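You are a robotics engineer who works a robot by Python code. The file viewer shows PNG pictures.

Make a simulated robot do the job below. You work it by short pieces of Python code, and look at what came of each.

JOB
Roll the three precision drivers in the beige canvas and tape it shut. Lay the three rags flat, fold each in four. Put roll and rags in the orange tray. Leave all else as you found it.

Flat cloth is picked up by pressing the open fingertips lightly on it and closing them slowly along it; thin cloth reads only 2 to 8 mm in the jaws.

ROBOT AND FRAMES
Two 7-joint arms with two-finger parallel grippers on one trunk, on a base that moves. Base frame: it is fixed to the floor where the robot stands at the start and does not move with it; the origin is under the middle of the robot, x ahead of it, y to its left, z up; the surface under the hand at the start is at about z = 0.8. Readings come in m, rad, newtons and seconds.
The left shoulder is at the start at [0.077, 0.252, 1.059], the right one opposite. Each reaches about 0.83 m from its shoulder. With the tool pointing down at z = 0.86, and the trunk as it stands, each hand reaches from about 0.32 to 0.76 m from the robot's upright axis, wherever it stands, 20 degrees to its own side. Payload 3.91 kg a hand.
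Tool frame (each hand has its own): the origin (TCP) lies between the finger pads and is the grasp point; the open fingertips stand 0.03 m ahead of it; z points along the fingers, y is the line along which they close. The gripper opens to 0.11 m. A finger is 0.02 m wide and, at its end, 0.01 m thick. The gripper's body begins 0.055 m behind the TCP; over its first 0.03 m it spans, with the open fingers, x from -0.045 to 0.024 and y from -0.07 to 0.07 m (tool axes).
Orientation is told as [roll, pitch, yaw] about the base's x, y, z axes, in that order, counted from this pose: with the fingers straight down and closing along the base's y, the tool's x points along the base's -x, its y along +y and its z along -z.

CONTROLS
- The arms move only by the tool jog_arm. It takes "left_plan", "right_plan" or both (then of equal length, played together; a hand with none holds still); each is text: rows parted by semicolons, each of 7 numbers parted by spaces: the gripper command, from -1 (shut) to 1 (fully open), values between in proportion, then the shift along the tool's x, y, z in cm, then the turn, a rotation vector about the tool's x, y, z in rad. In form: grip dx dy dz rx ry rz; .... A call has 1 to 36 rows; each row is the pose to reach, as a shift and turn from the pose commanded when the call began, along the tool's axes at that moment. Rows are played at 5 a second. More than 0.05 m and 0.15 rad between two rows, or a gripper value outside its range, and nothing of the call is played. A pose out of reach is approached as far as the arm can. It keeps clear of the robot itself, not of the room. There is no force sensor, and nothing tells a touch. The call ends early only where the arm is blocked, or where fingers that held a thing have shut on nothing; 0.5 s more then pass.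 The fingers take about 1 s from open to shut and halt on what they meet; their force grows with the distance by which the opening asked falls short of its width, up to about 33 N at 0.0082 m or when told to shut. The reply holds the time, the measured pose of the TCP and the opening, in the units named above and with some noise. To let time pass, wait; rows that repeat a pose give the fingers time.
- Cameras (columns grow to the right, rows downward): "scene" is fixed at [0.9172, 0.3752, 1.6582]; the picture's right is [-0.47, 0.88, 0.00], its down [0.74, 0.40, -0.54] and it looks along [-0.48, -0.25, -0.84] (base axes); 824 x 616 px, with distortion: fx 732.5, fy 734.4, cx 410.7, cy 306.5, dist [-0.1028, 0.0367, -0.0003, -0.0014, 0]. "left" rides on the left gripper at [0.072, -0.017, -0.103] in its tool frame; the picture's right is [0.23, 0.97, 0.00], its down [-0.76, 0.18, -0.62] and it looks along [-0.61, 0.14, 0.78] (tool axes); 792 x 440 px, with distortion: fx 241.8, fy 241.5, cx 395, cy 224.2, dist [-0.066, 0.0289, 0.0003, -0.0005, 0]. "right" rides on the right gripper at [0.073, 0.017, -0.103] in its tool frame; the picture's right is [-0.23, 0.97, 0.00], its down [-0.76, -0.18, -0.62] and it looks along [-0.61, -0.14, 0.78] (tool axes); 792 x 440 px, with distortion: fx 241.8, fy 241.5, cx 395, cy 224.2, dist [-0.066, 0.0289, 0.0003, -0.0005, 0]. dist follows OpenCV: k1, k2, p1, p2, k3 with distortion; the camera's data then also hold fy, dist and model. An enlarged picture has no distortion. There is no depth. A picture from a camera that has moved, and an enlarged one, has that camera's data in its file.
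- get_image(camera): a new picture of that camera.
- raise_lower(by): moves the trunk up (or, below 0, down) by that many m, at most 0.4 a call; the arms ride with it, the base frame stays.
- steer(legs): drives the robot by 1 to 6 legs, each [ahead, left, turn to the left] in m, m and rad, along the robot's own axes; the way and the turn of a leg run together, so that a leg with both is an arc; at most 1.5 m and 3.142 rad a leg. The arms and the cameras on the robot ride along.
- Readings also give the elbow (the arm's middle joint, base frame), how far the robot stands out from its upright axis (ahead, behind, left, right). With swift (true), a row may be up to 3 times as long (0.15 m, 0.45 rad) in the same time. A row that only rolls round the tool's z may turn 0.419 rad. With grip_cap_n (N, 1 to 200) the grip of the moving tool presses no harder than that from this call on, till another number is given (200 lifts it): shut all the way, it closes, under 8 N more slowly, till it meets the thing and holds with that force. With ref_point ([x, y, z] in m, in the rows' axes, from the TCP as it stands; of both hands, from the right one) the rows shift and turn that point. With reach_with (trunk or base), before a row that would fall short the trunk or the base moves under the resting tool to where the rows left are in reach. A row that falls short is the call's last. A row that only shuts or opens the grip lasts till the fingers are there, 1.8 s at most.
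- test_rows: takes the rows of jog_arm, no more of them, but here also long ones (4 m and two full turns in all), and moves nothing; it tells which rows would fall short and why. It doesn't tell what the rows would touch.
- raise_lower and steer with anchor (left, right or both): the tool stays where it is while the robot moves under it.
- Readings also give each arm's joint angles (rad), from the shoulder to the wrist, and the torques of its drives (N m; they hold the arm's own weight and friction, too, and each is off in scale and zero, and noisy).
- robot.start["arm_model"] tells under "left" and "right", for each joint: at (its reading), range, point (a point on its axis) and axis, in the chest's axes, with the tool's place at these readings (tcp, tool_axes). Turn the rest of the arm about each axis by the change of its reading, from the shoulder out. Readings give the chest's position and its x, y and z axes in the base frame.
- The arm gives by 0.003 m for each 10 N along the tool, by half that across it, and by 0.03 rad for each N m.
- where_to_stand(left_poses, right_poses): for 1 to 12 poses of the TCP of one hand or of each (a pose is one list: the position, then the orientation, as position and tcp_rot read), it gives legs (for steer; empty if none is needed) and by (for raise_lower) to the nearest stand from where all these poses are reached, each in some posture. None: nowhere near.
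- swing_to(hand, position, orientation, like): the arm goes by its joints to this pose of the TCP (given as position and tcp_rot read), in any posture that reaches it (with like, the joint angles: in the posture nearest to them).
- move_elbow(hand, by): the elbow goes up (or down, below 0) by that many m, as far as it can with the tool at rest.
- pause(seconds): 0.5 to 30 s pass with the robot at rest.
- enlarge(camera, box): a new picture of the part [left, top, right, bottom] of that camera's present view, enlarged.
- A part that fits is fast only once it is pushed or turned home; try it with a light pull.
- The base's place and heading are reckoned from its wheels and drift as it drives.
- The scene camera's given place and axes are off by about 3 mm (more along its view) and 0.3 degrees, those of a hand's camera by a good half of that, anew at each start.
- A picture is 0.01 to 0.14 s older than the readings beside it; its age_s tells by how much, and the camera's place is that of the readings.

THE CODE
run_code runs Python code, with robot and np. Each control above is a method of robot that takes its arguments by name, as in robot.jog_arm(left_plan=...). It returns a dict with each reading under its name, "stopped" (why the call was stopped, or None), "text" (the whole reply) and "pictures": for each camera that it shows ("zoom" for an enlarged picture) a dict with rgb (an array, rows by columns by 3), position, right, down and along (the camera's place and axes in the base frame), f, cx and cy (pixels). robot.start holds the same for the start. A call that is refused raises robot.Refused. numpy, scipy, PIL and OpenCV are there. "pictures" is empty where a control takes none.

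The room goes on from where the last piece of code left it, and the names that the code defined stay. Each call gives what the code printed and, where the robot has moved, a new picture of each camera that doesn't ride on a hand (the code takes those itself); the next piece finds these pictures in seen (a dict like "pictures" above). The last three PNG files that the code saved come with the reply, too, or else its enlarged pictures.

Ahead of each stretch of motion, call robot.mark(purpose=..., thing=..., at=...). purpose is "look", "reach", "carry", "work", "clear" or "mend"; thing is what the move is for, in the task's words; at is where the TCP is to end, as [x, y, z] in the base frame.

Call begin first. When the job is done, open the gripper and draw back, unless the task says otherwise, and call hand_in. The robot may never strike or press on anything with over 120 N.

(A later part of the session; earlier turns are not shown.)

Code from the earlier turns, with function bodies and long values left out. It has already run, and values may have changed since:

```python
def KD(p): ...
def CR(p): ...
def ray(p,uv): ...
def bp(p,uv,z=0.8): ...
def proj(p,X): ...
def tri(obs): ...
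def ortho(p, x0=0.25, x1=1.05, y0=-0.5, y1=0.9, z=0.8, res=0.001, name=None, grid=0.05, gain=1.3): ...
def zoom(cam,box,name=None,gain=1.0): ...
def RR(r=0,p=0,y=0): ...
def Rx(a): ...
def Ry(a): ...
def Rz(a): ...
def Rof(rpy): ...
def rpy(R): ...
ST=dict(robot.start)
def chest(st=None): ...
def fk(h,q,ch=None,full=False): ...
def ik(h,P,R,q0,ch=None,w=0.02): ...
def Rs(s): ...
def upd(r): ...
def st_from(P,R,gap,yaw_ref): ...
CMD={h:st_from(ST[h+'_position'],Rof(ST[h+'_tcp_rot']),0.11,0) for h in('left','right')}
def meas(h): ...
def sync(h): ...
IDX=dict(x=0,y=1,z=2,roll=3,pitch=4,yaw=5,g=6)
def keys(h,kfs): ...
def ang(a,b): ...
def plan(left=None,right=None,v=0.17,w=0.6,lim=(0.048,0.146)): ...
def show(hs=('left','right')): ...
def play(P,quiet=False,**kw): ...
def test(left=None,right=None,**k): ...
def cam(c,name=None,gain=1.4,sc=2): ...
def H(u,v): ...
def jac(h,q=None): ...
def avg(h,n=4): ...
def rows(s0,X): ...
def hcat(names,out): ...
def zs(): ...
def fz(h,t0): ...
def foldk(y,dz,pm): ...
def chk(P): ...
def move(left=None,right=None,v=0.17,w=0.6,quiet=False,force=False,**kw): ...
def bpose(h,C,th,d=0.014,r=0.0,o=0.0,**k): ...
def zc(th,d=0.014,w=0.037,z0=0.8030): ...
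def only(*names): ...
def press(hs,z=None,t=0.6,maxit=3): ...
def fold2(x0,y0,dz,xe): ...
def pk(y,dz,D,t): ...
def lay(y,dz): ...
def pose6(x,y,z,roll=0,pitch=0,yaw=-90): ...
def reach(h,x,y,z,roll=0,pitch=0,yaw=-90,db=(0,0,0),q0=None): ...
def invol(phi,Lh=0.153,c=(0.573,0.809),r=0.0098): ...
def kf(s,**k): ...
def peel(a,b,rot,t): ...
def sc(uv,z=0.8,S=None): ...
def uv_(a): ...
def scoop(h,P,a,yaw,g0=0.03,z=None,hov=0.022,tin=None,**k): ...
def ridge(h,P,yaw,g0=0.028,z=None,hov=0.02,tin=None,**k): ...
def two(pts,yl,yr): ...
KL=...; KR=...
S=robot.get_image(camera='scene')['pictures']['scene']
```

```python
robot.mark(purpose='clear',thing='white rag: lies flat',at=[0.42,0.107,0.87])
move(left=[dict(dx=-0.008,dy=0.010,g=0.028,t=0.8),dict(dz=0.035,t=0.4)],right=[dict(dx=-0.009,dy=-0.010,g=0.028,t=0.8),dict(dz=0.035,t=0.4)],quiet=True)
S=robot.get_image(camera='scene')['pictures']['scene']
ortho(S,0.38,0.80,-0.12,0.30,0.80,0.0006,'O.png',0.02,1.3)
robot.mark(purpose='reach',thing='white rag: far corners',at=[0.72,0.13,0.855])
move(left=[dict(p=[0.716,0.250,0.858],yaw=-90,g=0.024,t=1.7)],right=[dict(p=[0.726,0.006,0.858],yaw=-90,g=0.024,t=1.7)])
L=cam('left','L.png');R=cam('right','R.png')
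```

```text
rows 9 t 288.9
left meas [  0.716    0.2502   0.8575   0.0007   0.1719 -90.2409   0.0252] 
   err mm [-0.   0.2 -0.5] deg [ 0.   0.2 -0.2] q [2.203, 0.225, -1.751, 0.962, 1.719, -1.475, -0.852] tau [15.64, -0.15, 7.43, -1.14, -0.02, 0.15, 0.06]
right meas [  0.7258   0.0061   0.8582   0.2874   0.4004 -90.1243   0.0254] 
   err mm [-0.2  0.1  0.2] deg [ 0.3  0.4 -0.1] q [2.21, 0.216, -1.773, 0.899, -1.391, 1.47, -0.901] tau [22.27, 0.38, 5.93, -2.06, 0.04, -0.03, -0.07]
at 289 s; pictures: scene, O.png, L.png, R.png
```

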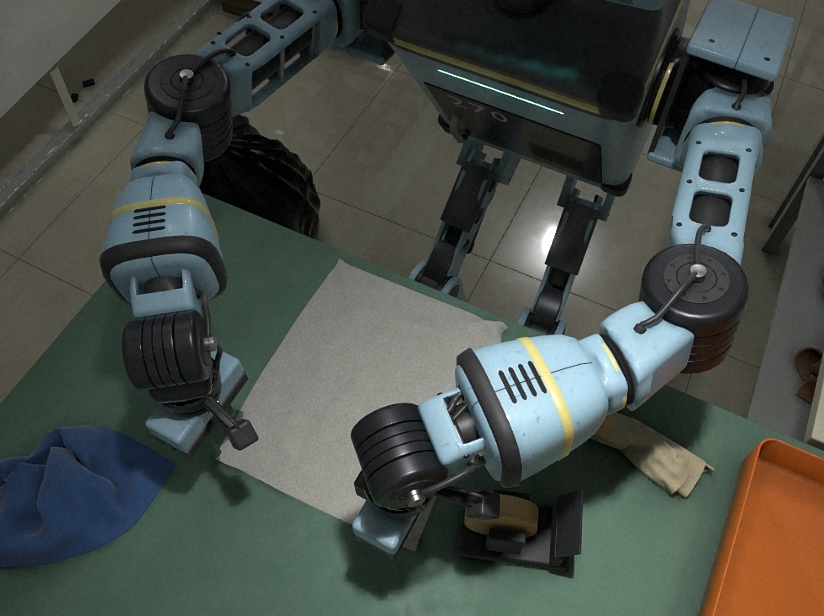

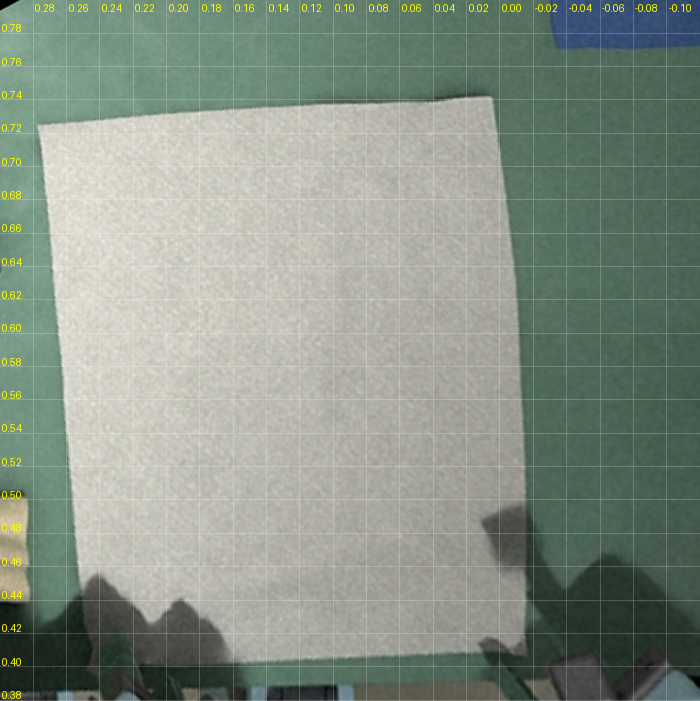

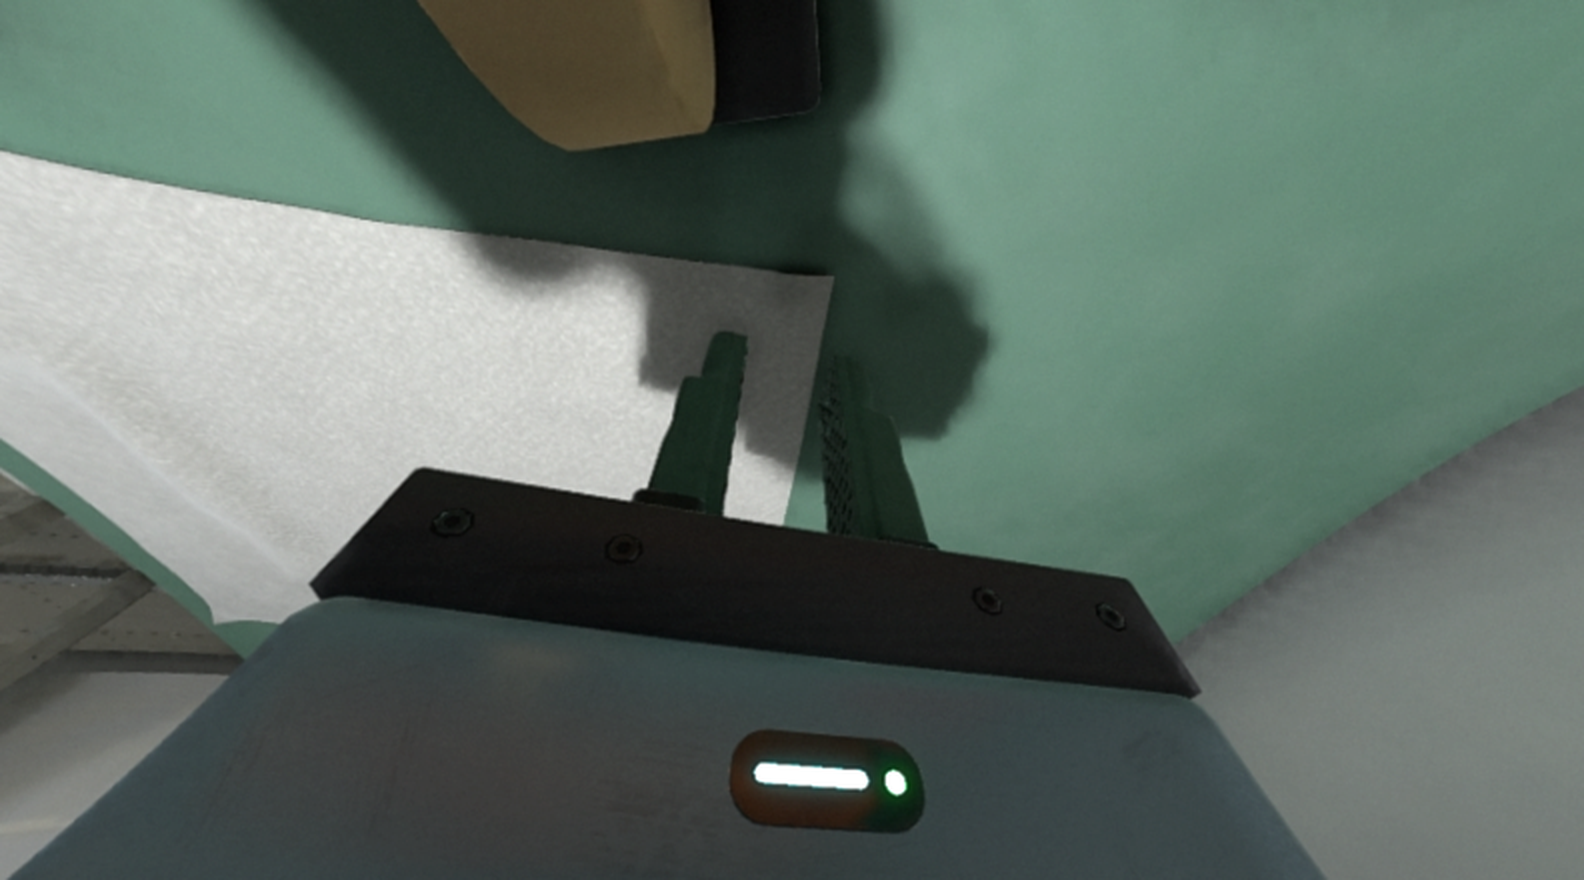

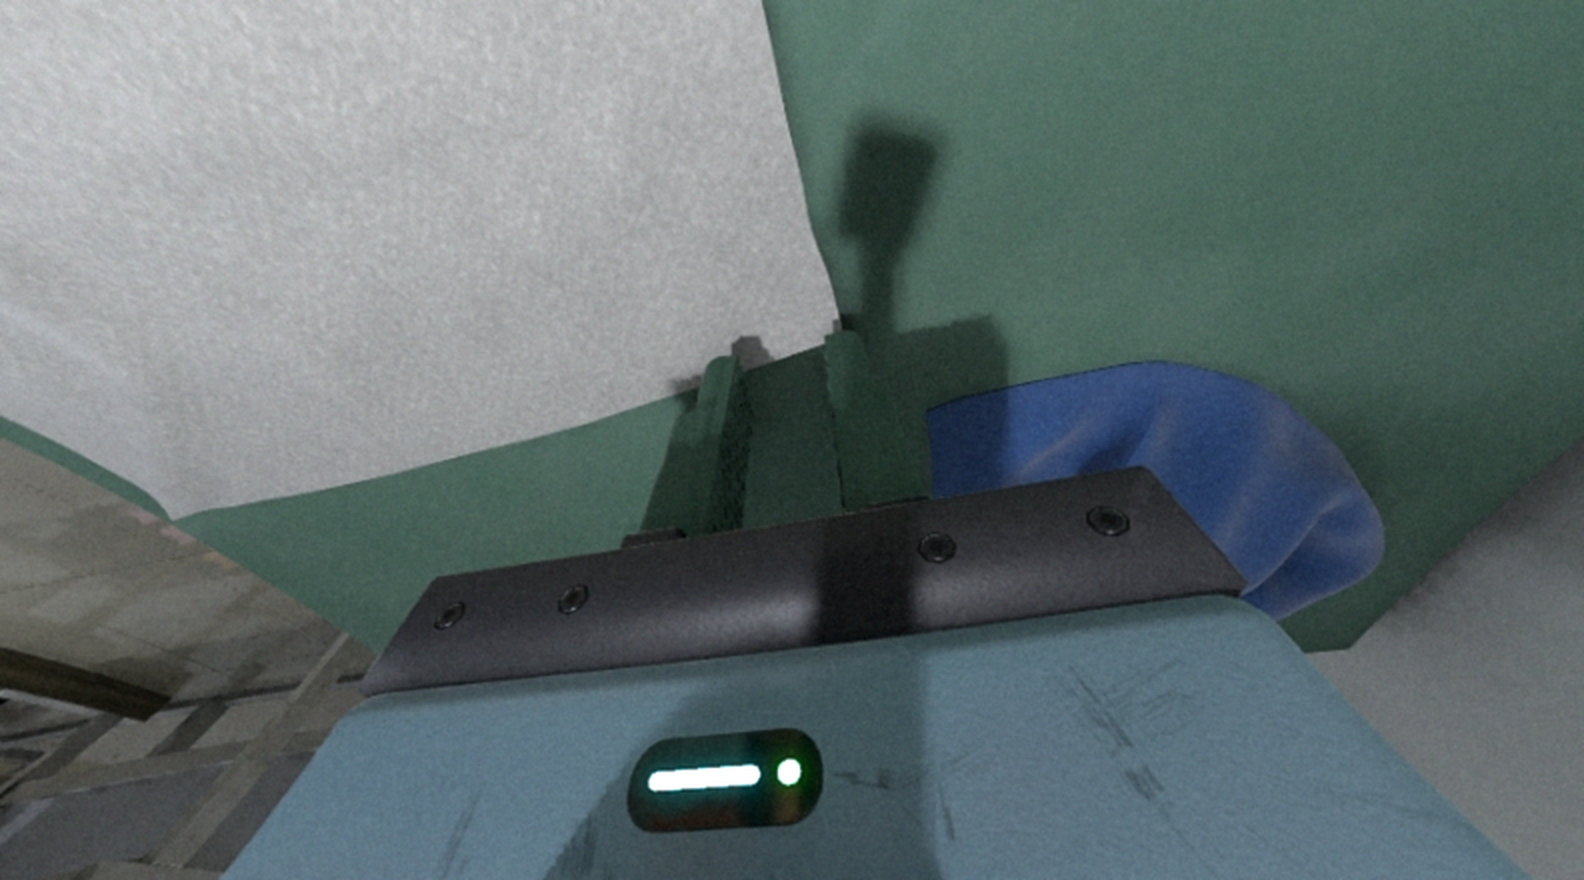

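```python
FL=bp(L,H(834,277),0.799);FR=np.array([0.743,-0.001,0.8]);print(FL,bp(R,H(838,318),0.8),bp(R,H(760,366),0.8))
NL=sc((507,327));NR=sc((339,259));print(NL,NR)
u=np.array([FL[0]-NL[0]+FR[0]-NR[0],FL[1]-NL[1]+FR[1]-NR[1],0]);u/=np.linalg.norm(u);v=np.array([-u[1],u[0],0]);a=np.degrees(np.arctan2(u[1],u[0]));print(a)
PL=FL-0.018*u-0.015*v;PR=FR-0.018*u+0.015*v
robot.mark(purpose='reach',thing='white rag: far corners',at=[0.717,0.135,0.828])
B=[dict(g=0.013,t=0.8),dict(g=0,t=0.2),dict(t=0.2)]
move(left=[dict(p=[PL[0],PL[1],0.8262],yaw=-90+a,t=0.7)]+B,right=[dict(p=[PR[0],PR[1],0.828],yaw=-90+a,t=0.7)]+B)
Zl=zoom('left',[330,110,470,230],'Zl.png',1.8);Zr=zoom('right',[320,110,470,240],'Zr.png',1.8)
```

```text
[0.7266 0.2726 0.799 ] [0.7426 0.0072 0.8   ] [ 0.7107 -0.0051  0.8   ]
[0.3991 0.2415 0.8   ] [ 0.4088 -0.0213  0.8   ]
4.443784047037695
rows 10 t 292.9
left meas [  0.7094   0.2555   0.8277  -0.2018  -0.3605 -85.5413   0.0074] 
   err mm [-0.4 -0.7  1.5] deg [-0.2 -0.4  0. ] q [2.159, 0.26, -1.756, 1.023, 1.681, -1.422, -0.74] tau [13.34, -0.16, 6.91, -1.37, -0.04, 0.05, 0.01]
right meas [  0.7234   0.0127   0.8304   0.       0.     -85.4853   0.    ] 
   err mm [-0.5  0.1  2.4] deg [0.  0.  0.1] q [2.168, 0.204, -1.784, 0.904, -1.421, 1.426, -0.962] tau [19.55, -0.38, 5.41, -1.86, 0.17, -0.04, -0.12]
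at 293 s; pictures: scene, Zl.png, Zr.png
```

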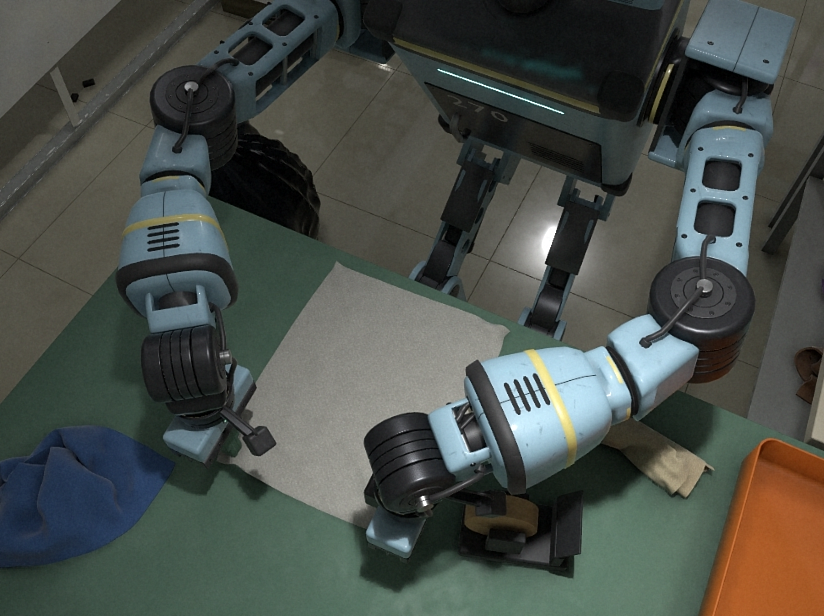

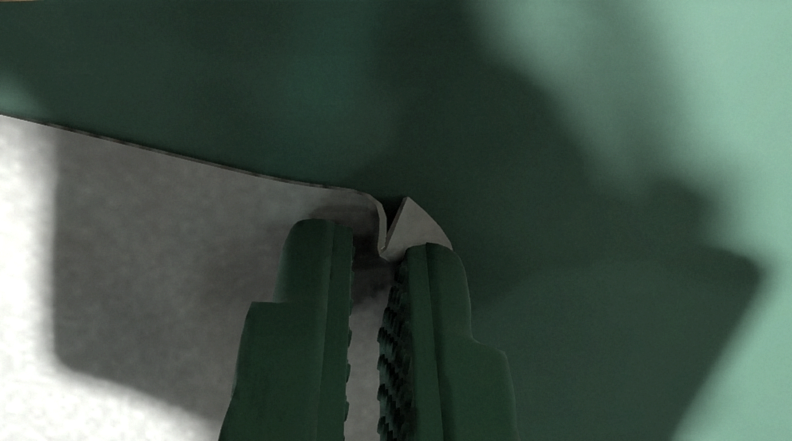

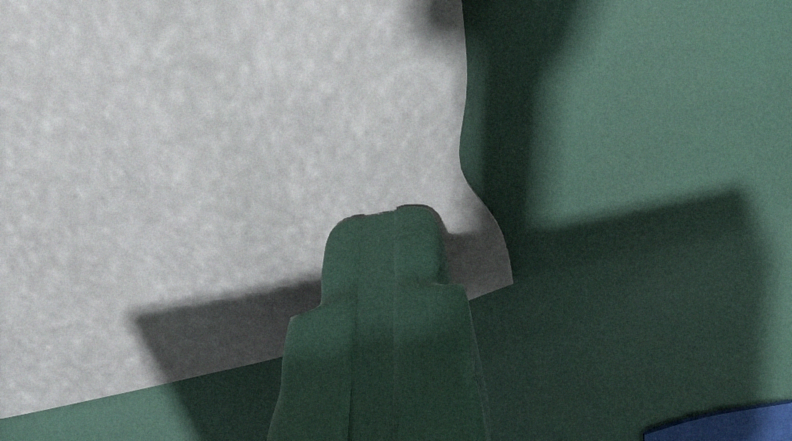

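```python
FR=bp(Zr,(513,283),0.8);print(FR)
PR=FR-0.027*u+0.016*v;print(PR)
robot.mark(purpose='mend',thing='white rag: far right corner, missed at first',at=[float(PR[0]),float(PR[1]),0.828])
move(right=[dict(dz=0.009,t=0.2),dict(p=[PR[0],PR[1],0.838],g=0.034,t=0.6),dict(z=0.828,t=0.4),dict(g=0.013,t=1.2),dict(g=0,t=0.2),dict(t=0.2)])
Zr=zoom('right',[320,110,470,240],'Zr.png',1.8);print(ST['left_finger_gap'])
```

```text
[0.7446 0.0027 0.8   ]
[0.7165 0.0166 0.8   ]
rows 14 t 302.3
right meas [  0.716    0.0173   0.8305   0.2505  -0.2681 -85.6011   0.0017] 
   err mm [-0.5  0.7  2.5] deg [ 0.3 -0.3 -0. ] q [2.171, 0.223, -1.782, 0.963, -1.426, 1.415, -0.92] tau [18.75, -0.18, 5.19, -1.84, 0.12, 0.09, -0.1]
0.0074
at 302 s; pictures: scene, Zr.png
```

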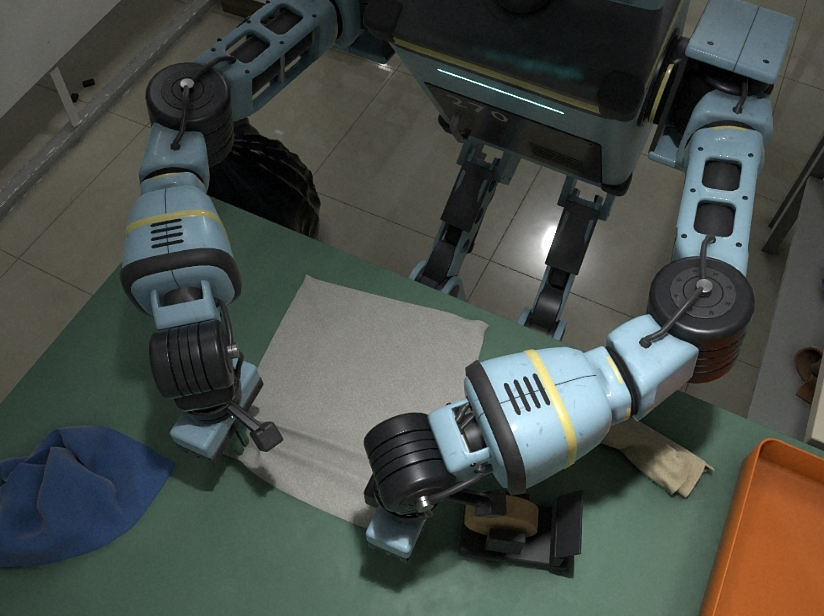

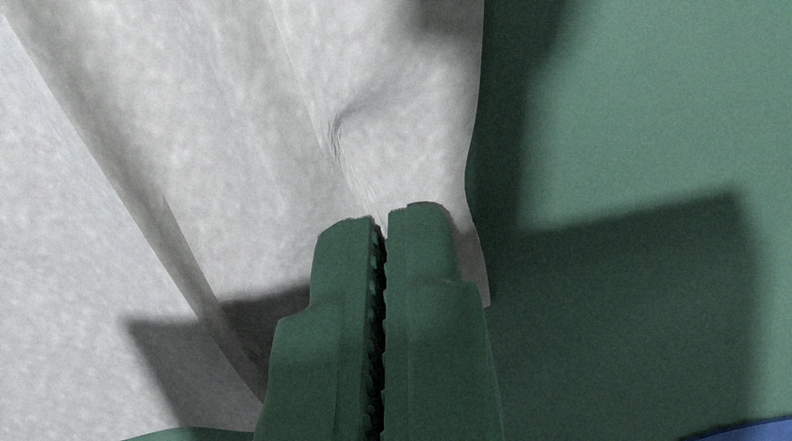

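```python
S=robot.get_image(camera='scene')['pictures']['scene']
ortho(S,0.38,0.80,-0.12,0.30,0.80,0.0006,'O.png',0.02,1.3)
L=cam('left','L.png');R=cam('right','R.png')
```

```text
at 302 s; pictures: O.png, L.png, R.png
```

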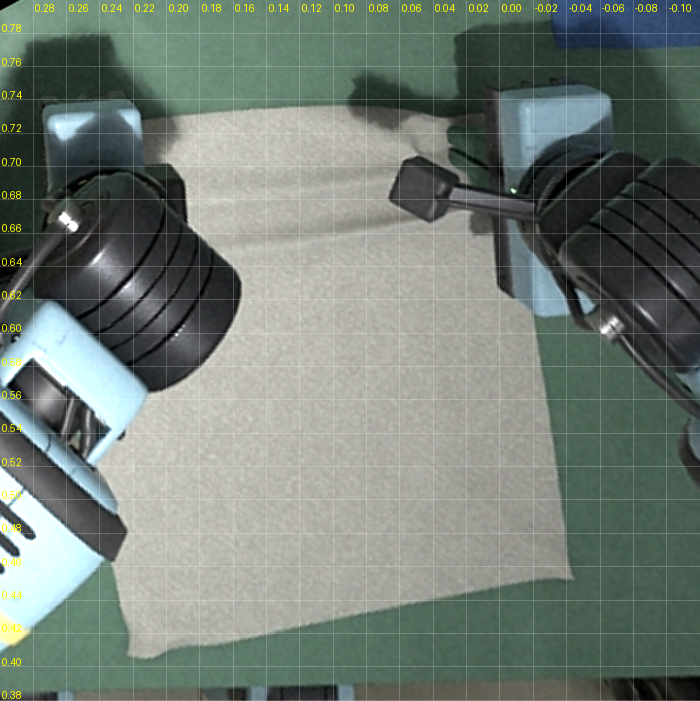

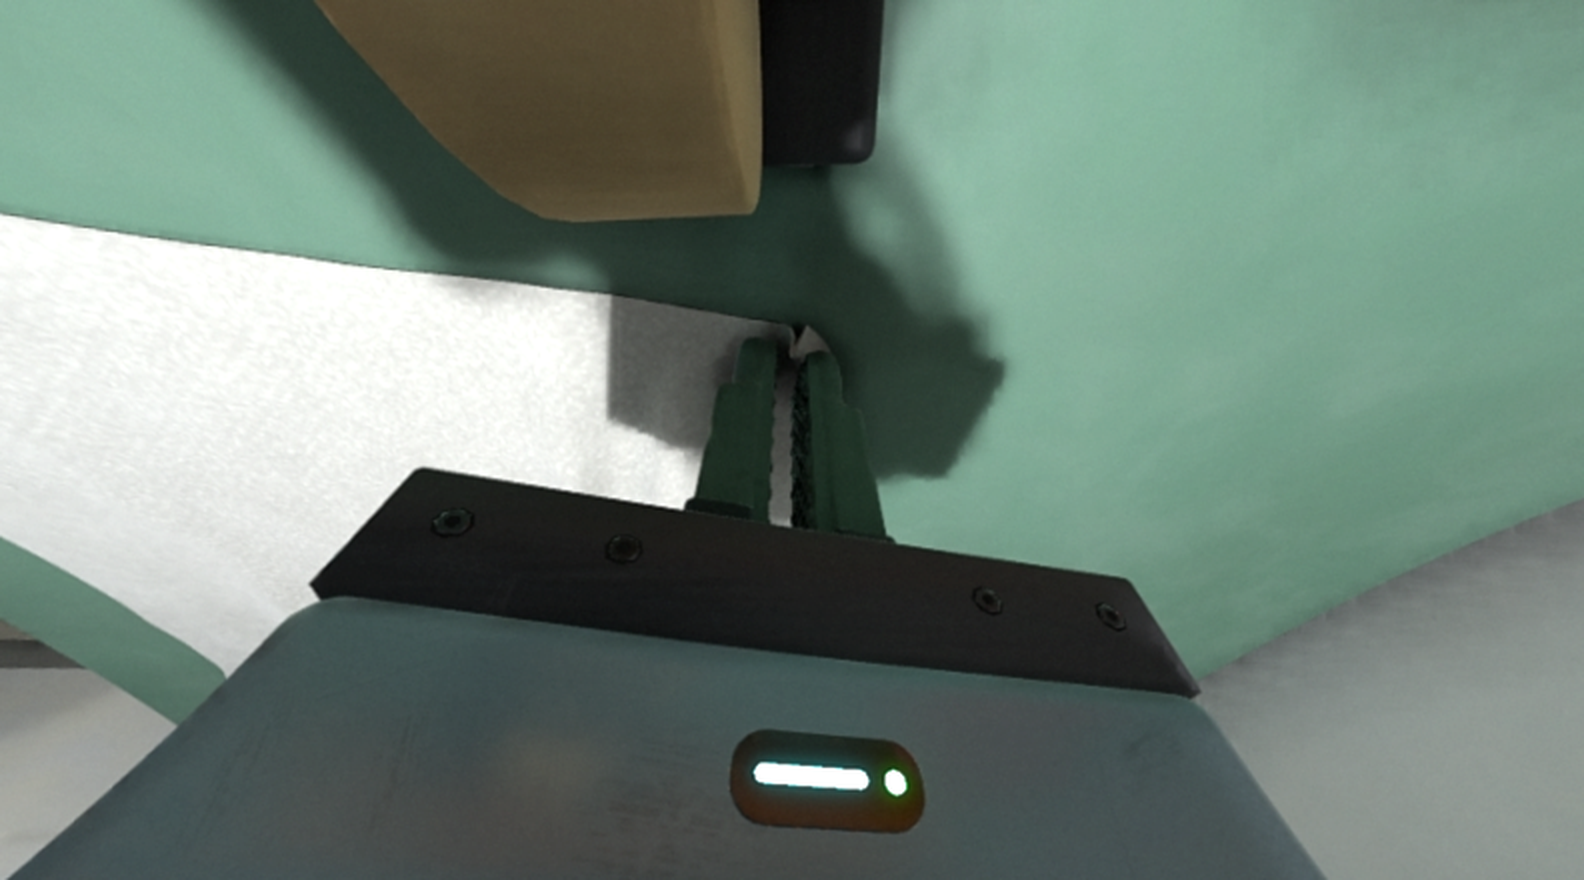

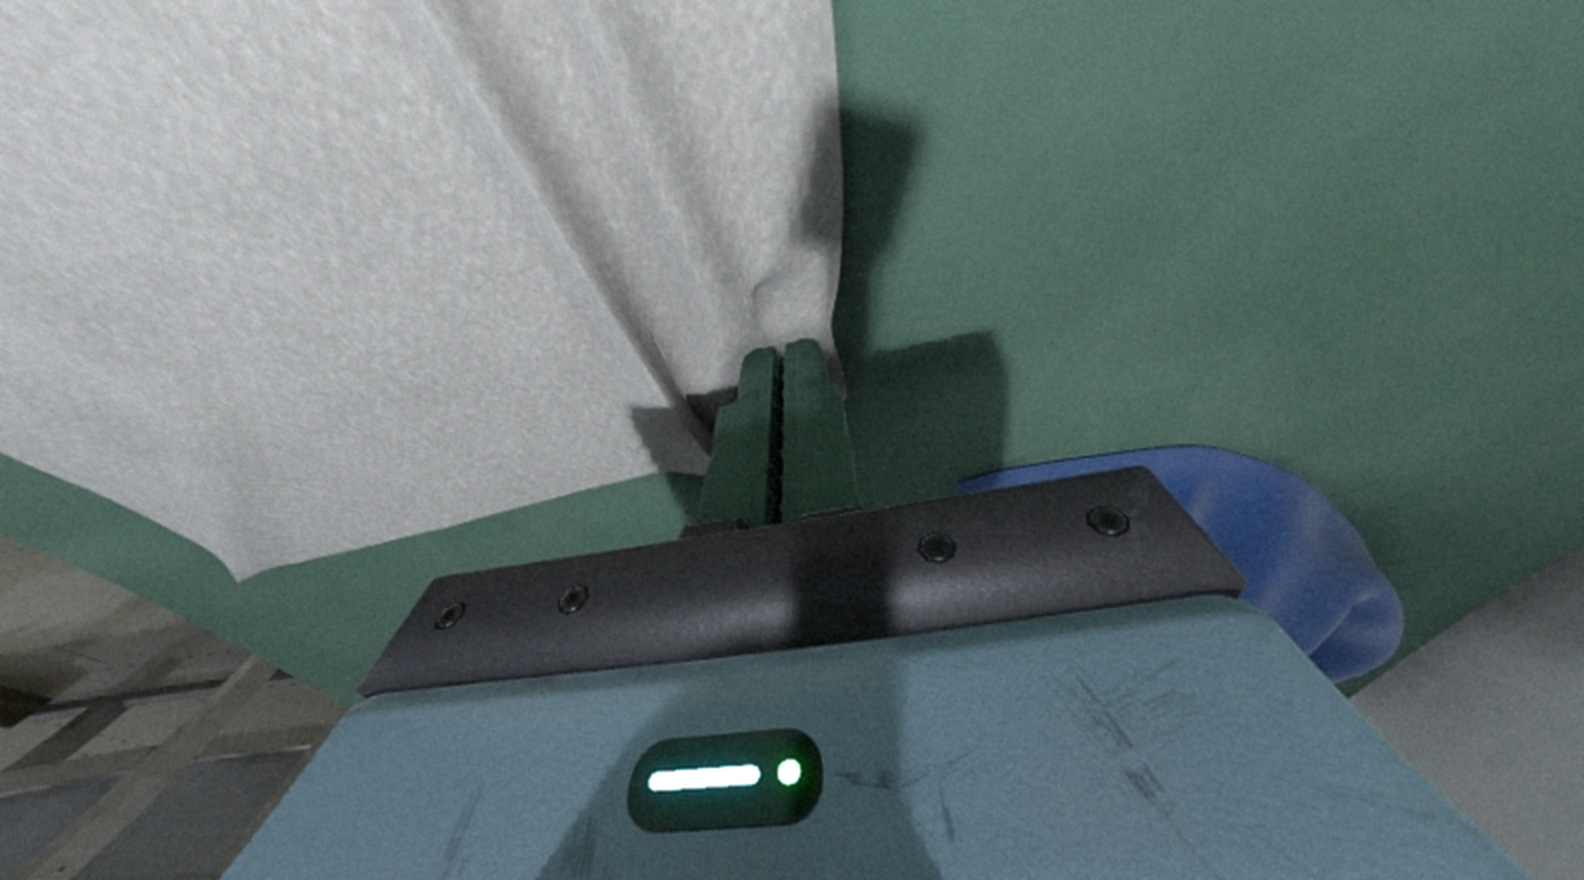

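```python
def arc(h,P1,zend,n=5,hf=0.9,T=2.6,end=None):
    s0=CMD[h].copy();P0=s0[:3]+0.03*Rs(s0)[:,2];P1=np.array([P1[0],P1[1],zend]);r=np.linalg.norm((P1-P0)[:2])/2;K=[]
    end=end or {}
    for i in range(1,n+1):
        th=np.pi*i/n;f=(1-np.cos(th))/2
        tip=P0+(P1-P0)*f+[0,0,hf*r*np.sin(th)]
        k=dict(tip=tip,t=T/n)
        for nm,val in end.items(): k[nm]=s0[IDX[nm]]+(val-s0[IDX[nm]])*i/n
        K.append(k)
    return K
NL=np.array([0.407,0.216,0]);NR=np.array([0.454,-0.050,0]);u=uv_(9.7);v=uv_(99.7)
TL=NL+0.020*u-0.017*v;TR=NR+0.032*u+0.017*v;print(TL,TR)
KL=arc('left',TL,0.8045,n=6,T=3.0,end=dict(pitch=-20,yaw=-80));KR=arc('right',TR,0.806,n=6,T=3.0,end=dict(pitch=-20,yaw=-80))
robot.mark(purpose='work',thing='white rag: fold in half',at=[0.445,0.085,0.835])
move(left=KL,right=KR)
S=robot.get_image(camera='scene')['pictures']['scene']
ortho(S,0.38,0.68,-0.12,0.30,0.80,0.0005,'O.png',0.02,1.3)
L=cam('left','L.png');R=cam('right','R.png')
```

```text
[0.4296 0.2026 0.    ] [ 0.4827 -0.0279  0.    ]
rows 18 t 306.4
left meas [  0.4189   0.2023   0.8336  -0.1327 -19.8919 -80.0455   0.0072] 
   err mm [-0.4 -0.3  0.9] deg [-0.1  0.1 -0. ] q [2.342, 0.367, -1.915, 2.407, 1.18, -1.412, 0.696] tau [9.08, -0.06, 5.87, -0.19, 0.09, -0.29, 0.09]
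right meas [  0.4721  -0.0274   0.8349   0.2304 -19.8446 -79.8721   0.0017] 
   err mm [-0.3  0.5  0.7] deg [0.2 0.2 0.1] q [2.351, 0.744, -1.963, 2.402, -2.005, 1.326, -0.014] tau [12.74, -0.5, 6.27, -1.14, -0.19, 0.1, -0.14]
at 307 s; pictures: scene, O.png, L.png, R.png
```

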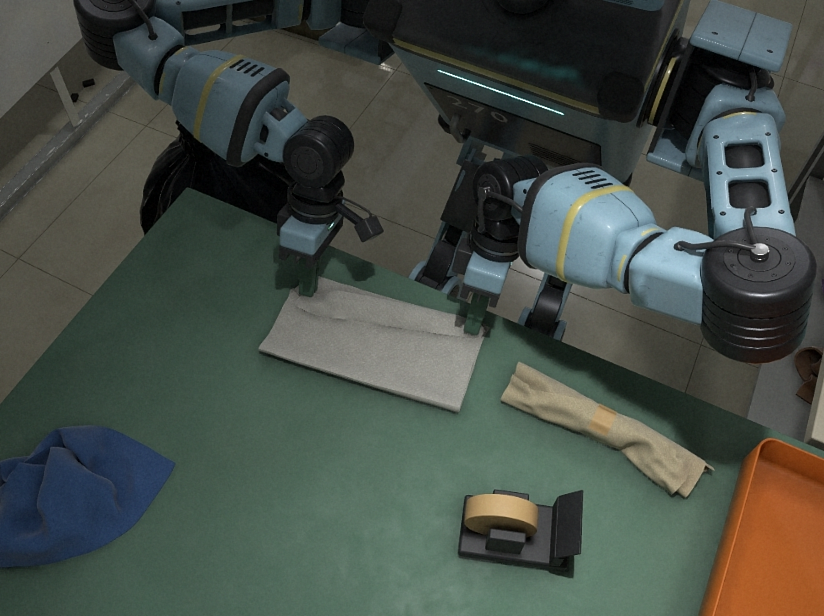

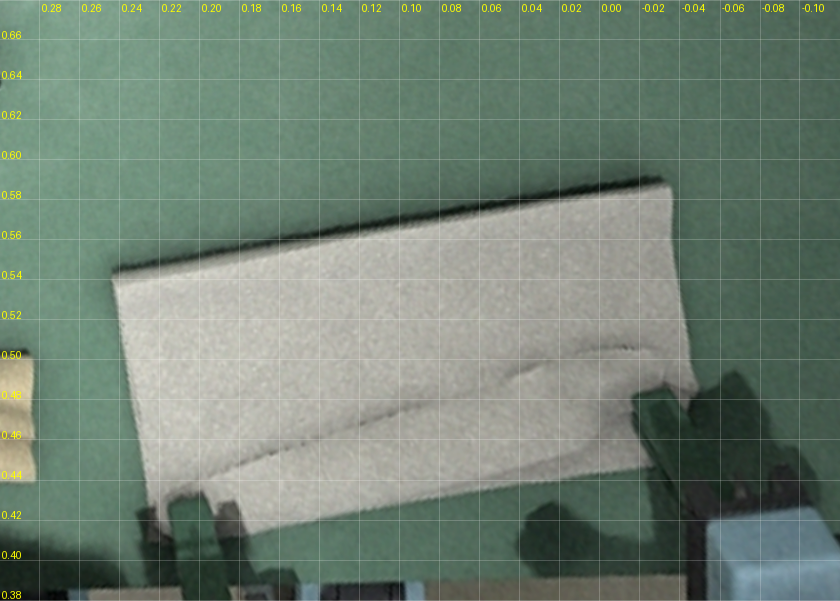

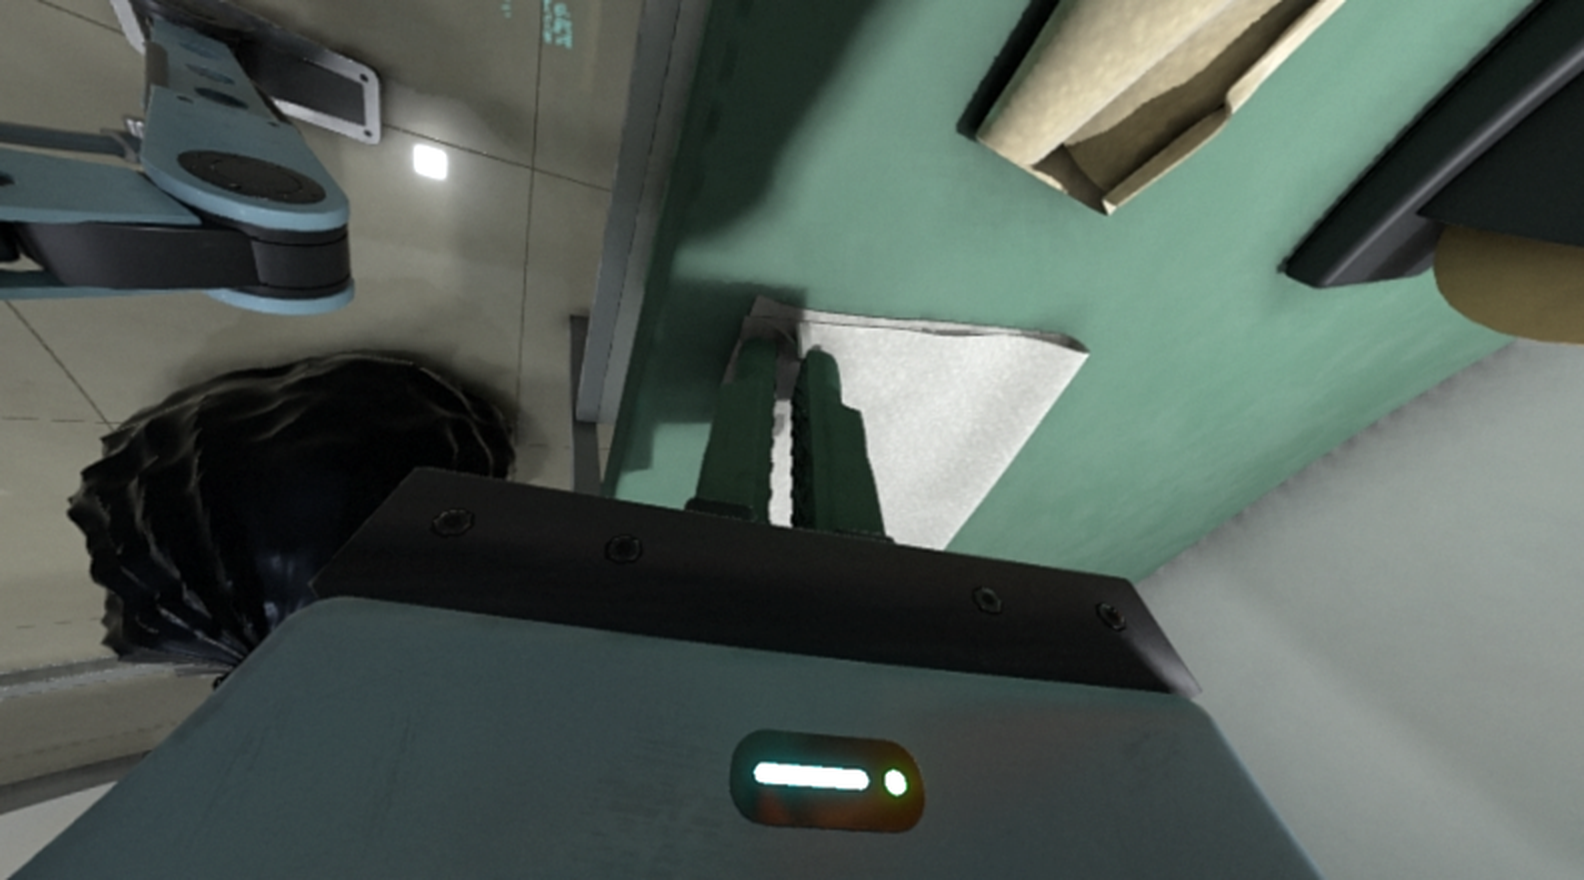

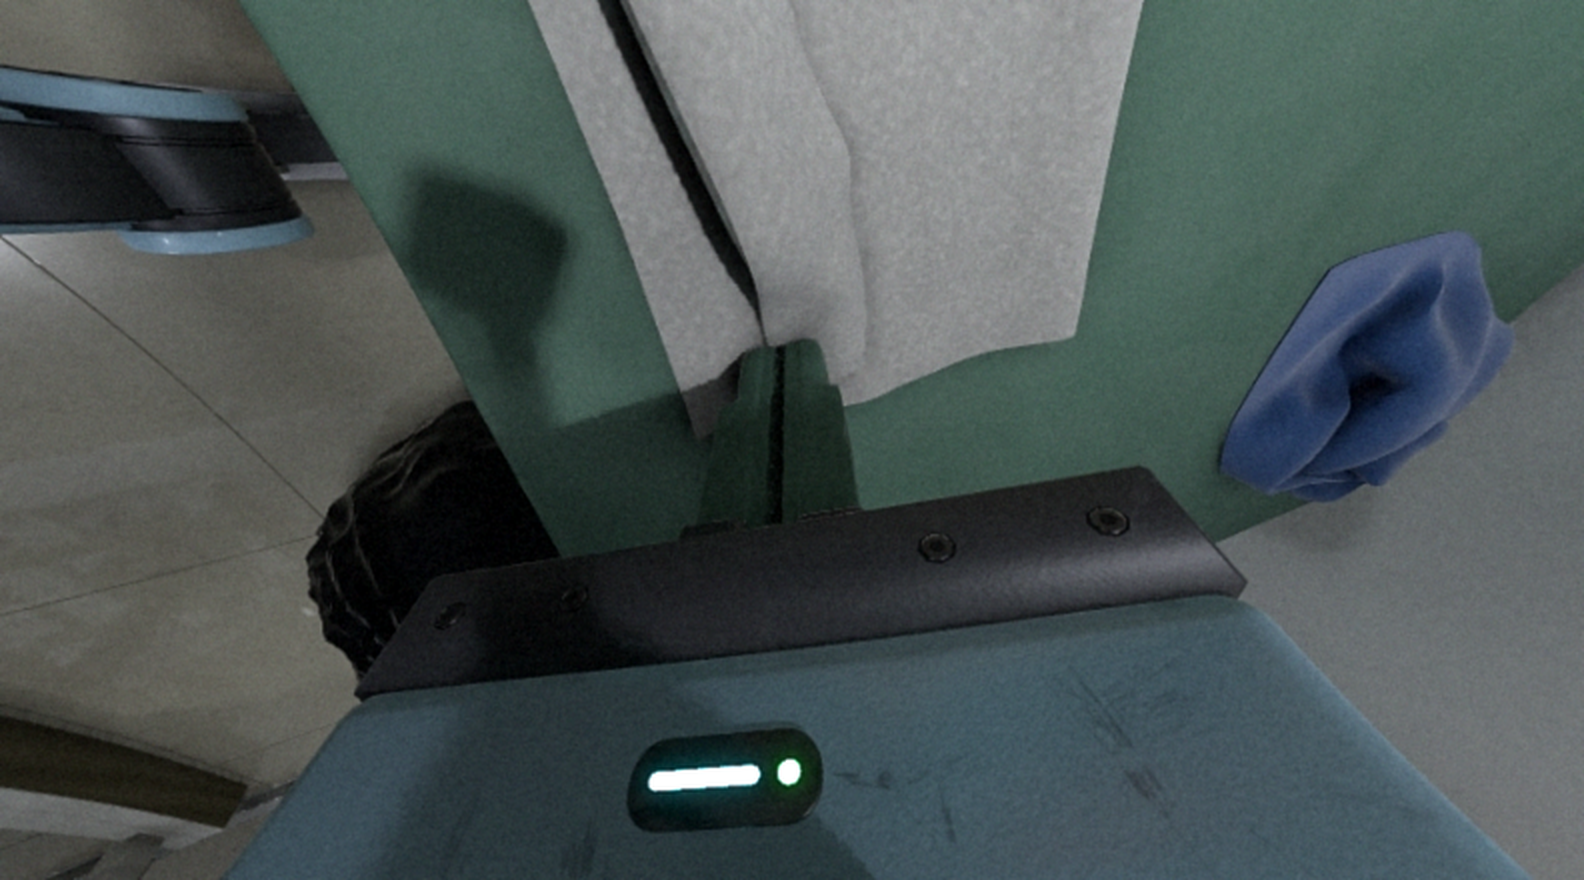

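```python
u=uv_(9.7);v=uv_(99.7)
TL=NL+0.303*u-0.017*v;TR=NR+0.283*u+0.017*v;print(TL,TR)
KL=arc('left',TL,0.8005,n=6,T=2.4,end=dict(pitch=0));KR=arc('right',TR,0.8025,n=6,T=2.4,end=dict(pitch=-2))
KL+=[dict(z=0.8275,t=0.2),dict(dx=0.012,dy=0.002,g=0.026,t=0.8),dict(dz=0.028,dx=-0.004,t=0.4)]
KR+=[dict(z=0.829,t=0.2),dict(dx=0.014,dy=0.002,g=0.032,t=0.8),dict(dz=0.028,dx=-0.004,t=0.4)]
ML=NL+0.165*u-0.02*v;MR=NR+0.165*u+0.02*v
KL+=[dict(p=[ML[0],ML[1],0.856],g=0.034,pitch=0,t=1.0)];KR+=[dict(p=[MR[0],MR[1],0.858],g=0.034,pitch=0,t=1.0)]
robot.mark(purpose='mend',thing='white rag: open the hemmed fold',at=[0.575,0.11,0.856])
move(left=KL,right=KR)
S=robot.get_image(camera='scene')['pictures']['scene']
ortho(S,0.38,0.80,-0.12,0.30,0.80,0.0006,'O.png',0.02,1.3)
L=cam('left','L.png');R=cam('right','R.png')
```

```text
[0.7085 0.2503 0.    ] [0.7301 0.0144 0.    ]
rows 24 t 311.9
left meas [  0.5733   0.2243   0.8567  -0.1188  -0.3122 -79.8696   0.0324] 
   err mm [0.3 0.2 0.7] deg [-0.1 -0.3  0.1] q [2.316, 0.445, -1.805, 1.723, 1.695, -1.386, -0.148] tau [11.94, -0.44, 9.91, -1.47, 0.13, -0.08, 0.02]
right meas [  0.6136  -0.0032   0.8585   0.1129   0.0195 -80.2141   0.0324] 
   err mm [ 0.3 -0.7  0.5] deg [ 0.1  0.  -0.2] q [2.32, 0.506, -1.827, 1.602, -1.421, 1.396, -0.675] tau [17.86, -0.93, 8.12, -2.17, 0.24, 0.13, -0.13]
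at 312 s; pictures: scene, O.png, L.png, R.png
```

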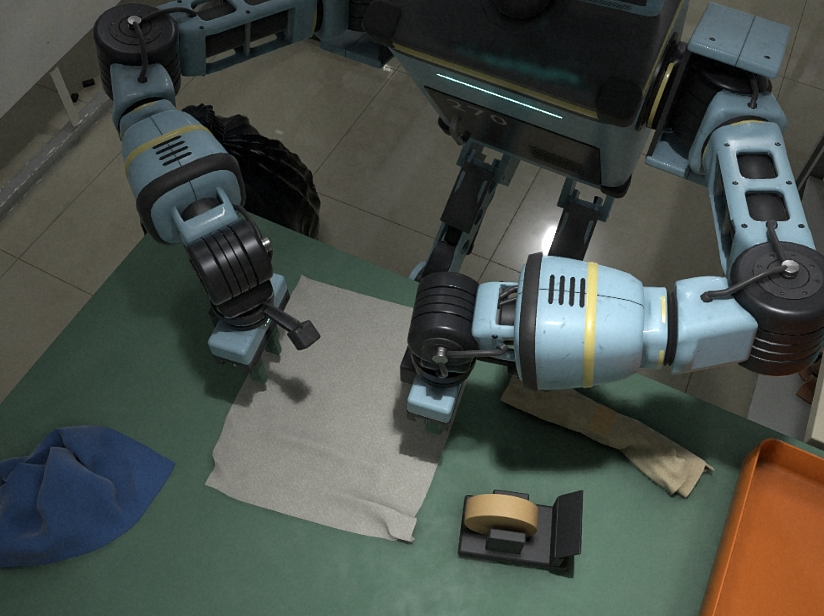

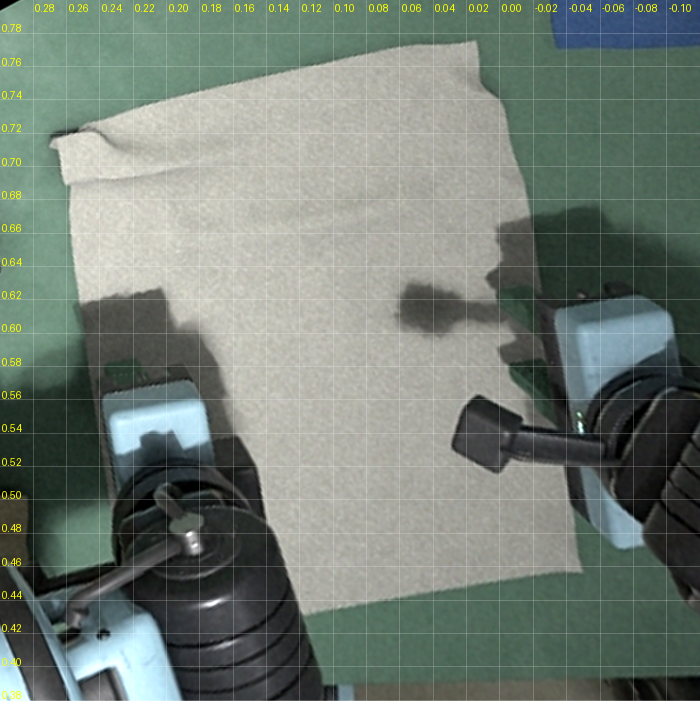

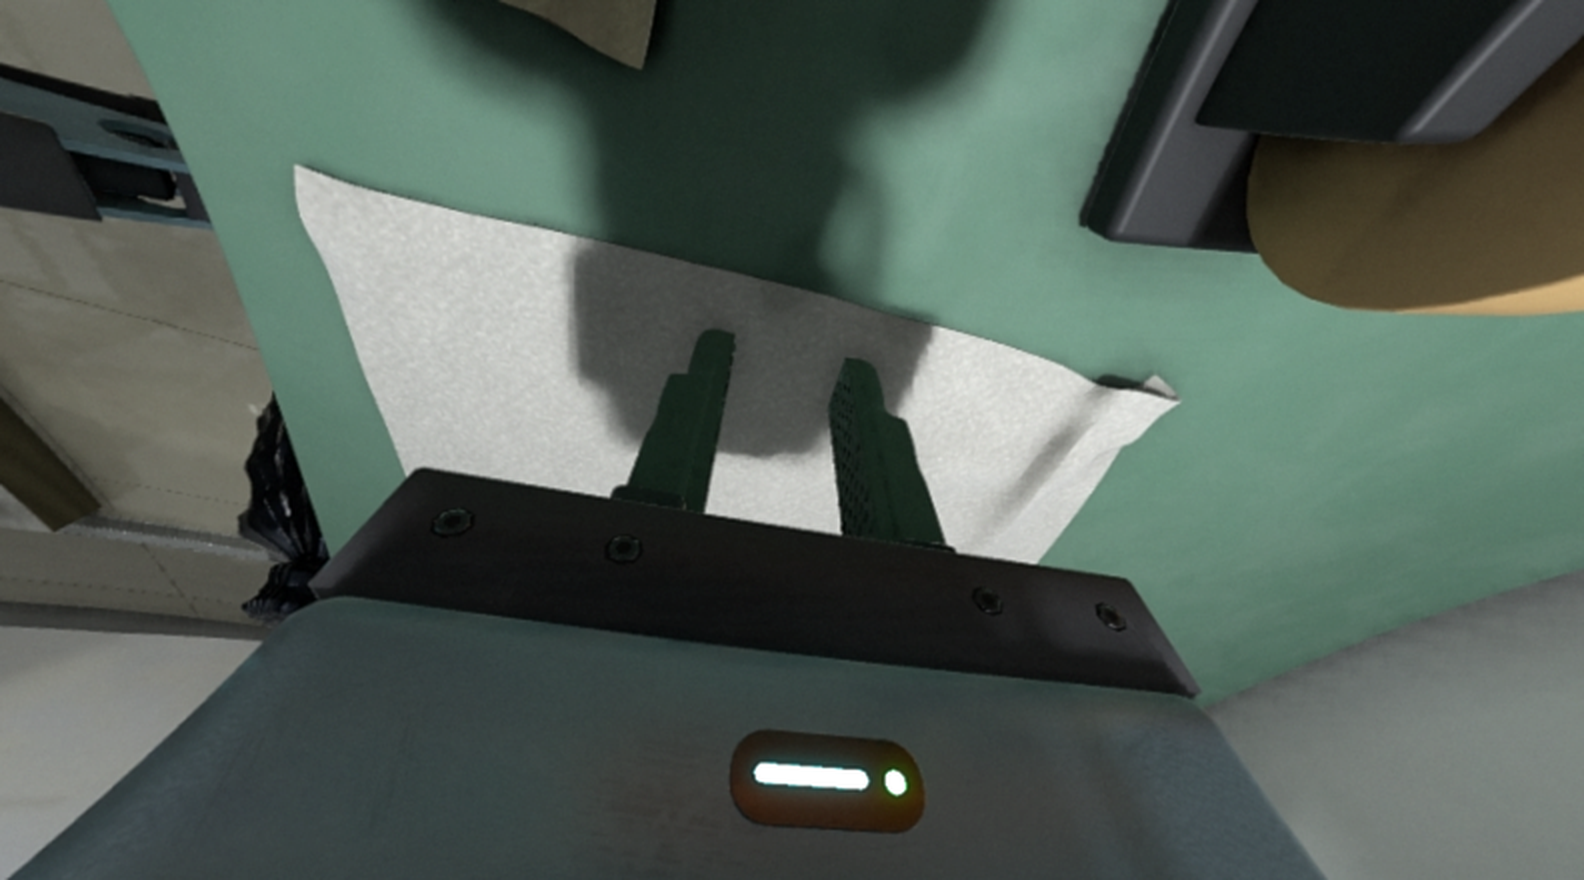

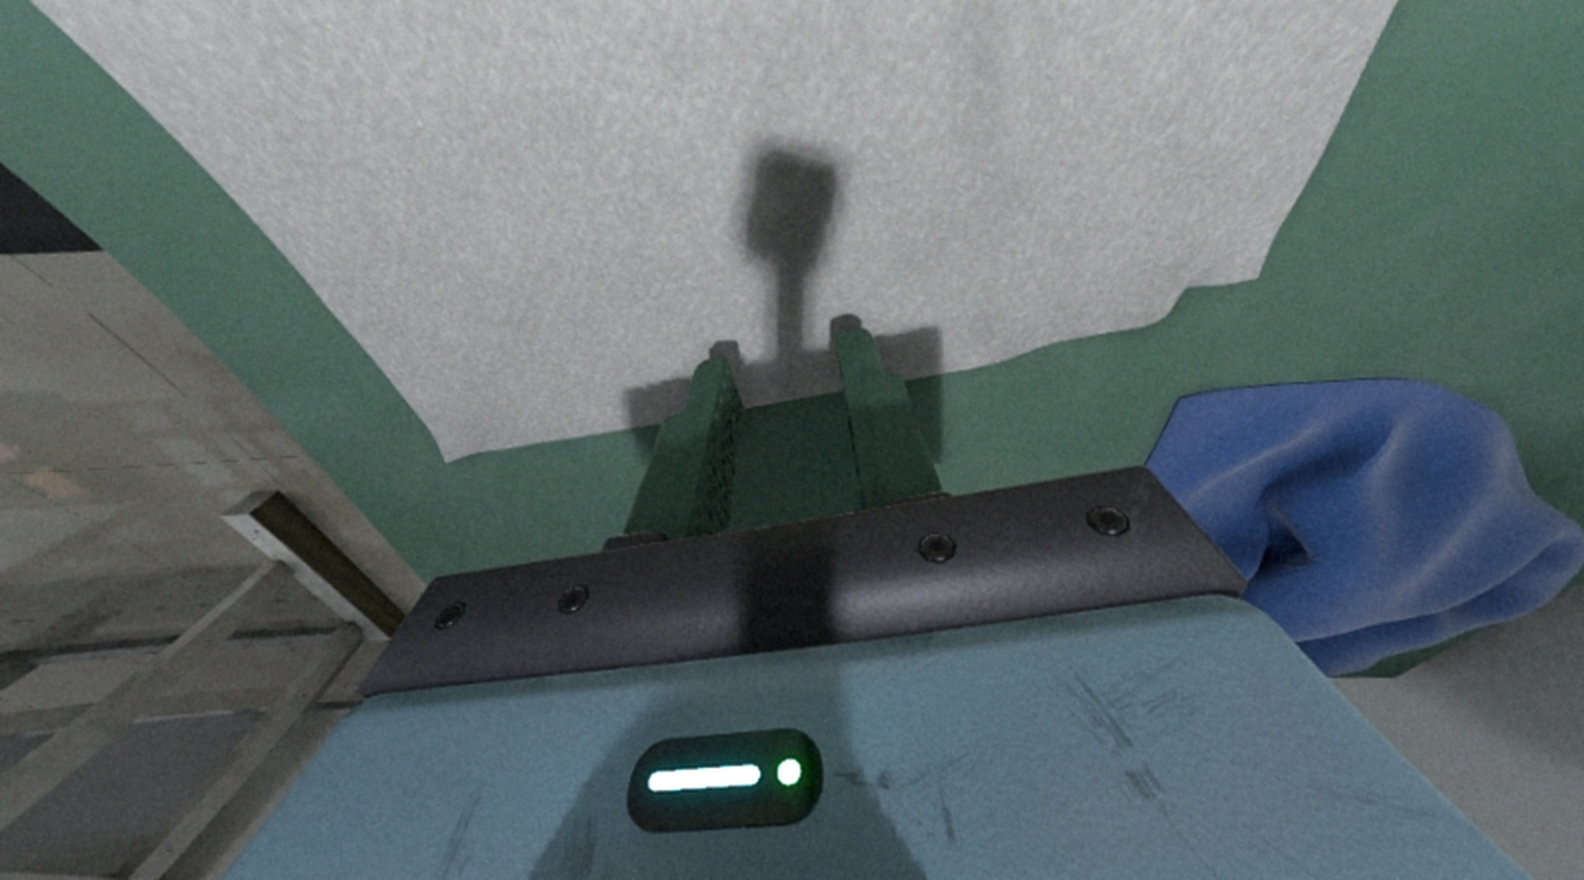

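```python
NL=bp(L,H(297,164),0.798);NR=bp(R,H(446,462),0.7995);EL=bp(L,H(790,286),0.798);ER=bp(R,H(790,400),0.7995)
print(NL,NR,EL,ER,bp(R,H(1258,277),0.7995))
uL=(EL-NL)/np.linalg.norm(EL-NL);uR=(ER-NR)/np.linalg.norm(ER-NR)
ML=NL+0.1655*uL-0.019*v;MR=NR+0.1655*uR+0.019*v;print(ML,MR,np.linalg.norm(ML-MR))
robot.mark(purpose='reach',thing='white rag: middle line',at=[0.595,0.11,0.828])
B=[dict(g=0.013,t=1.2),dict(g=0,t=0.2),dict(t=0.2)]
move(left=[dict(p=[ML[0],ML[1],0.8262],t=0.6)]+B,right=[dict(p=[MR[0],MR[1],0.828],t=0.6)]+B)
Zl=zoom('left',[330,110,470,230],'Zl.png',1.8);Zr=zoom('right',[320,110,470,240],'Zr.png',1.8)
```

```text
[0.4184 0.2165 0.798 ] [ 0.4549 -0.0567  0.7995] [0.5677 0.2393 0.798 ] [ 0.6114 -0.0334  0.7995] [0.7758 0.0083 0.7995]
[0.5852 0.2227 0.798 ] [ 0.6154 -0.0136  0.7995] 0.23818421314972257
rows 11 t 320.4
left meas [  0.5851   0.222    0.8284  -0.093   -0.1327 -80.042    0.0024] 
   err mm [-0.1 -0.7  2.2] deg [-0.1 -0.1 -0. ] q [2.255, 0.419, -1.819, 1.656, 1.656, -1.358, -0.182] tau [11.7, 0.15, 8.18, -1.16, -0.09, 0.13, 0.06]
right meas [  0.6151  -0.0131   0.8304   0.1726  -0.3186 -79.9857   0.0029] 
   err mm [-0.3  0.5  2.4] deg [ 0.2 -0.3  0. ] q [2.272, 0.525, -1.847, 1.602, -1.466, 1.353, -0.693] tau [16.68, -0.46, 6.76, -1.75, 0.08, 0.05, -0.1]
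at 320 s; pictures: scene, Zl.png, Zr.png
```

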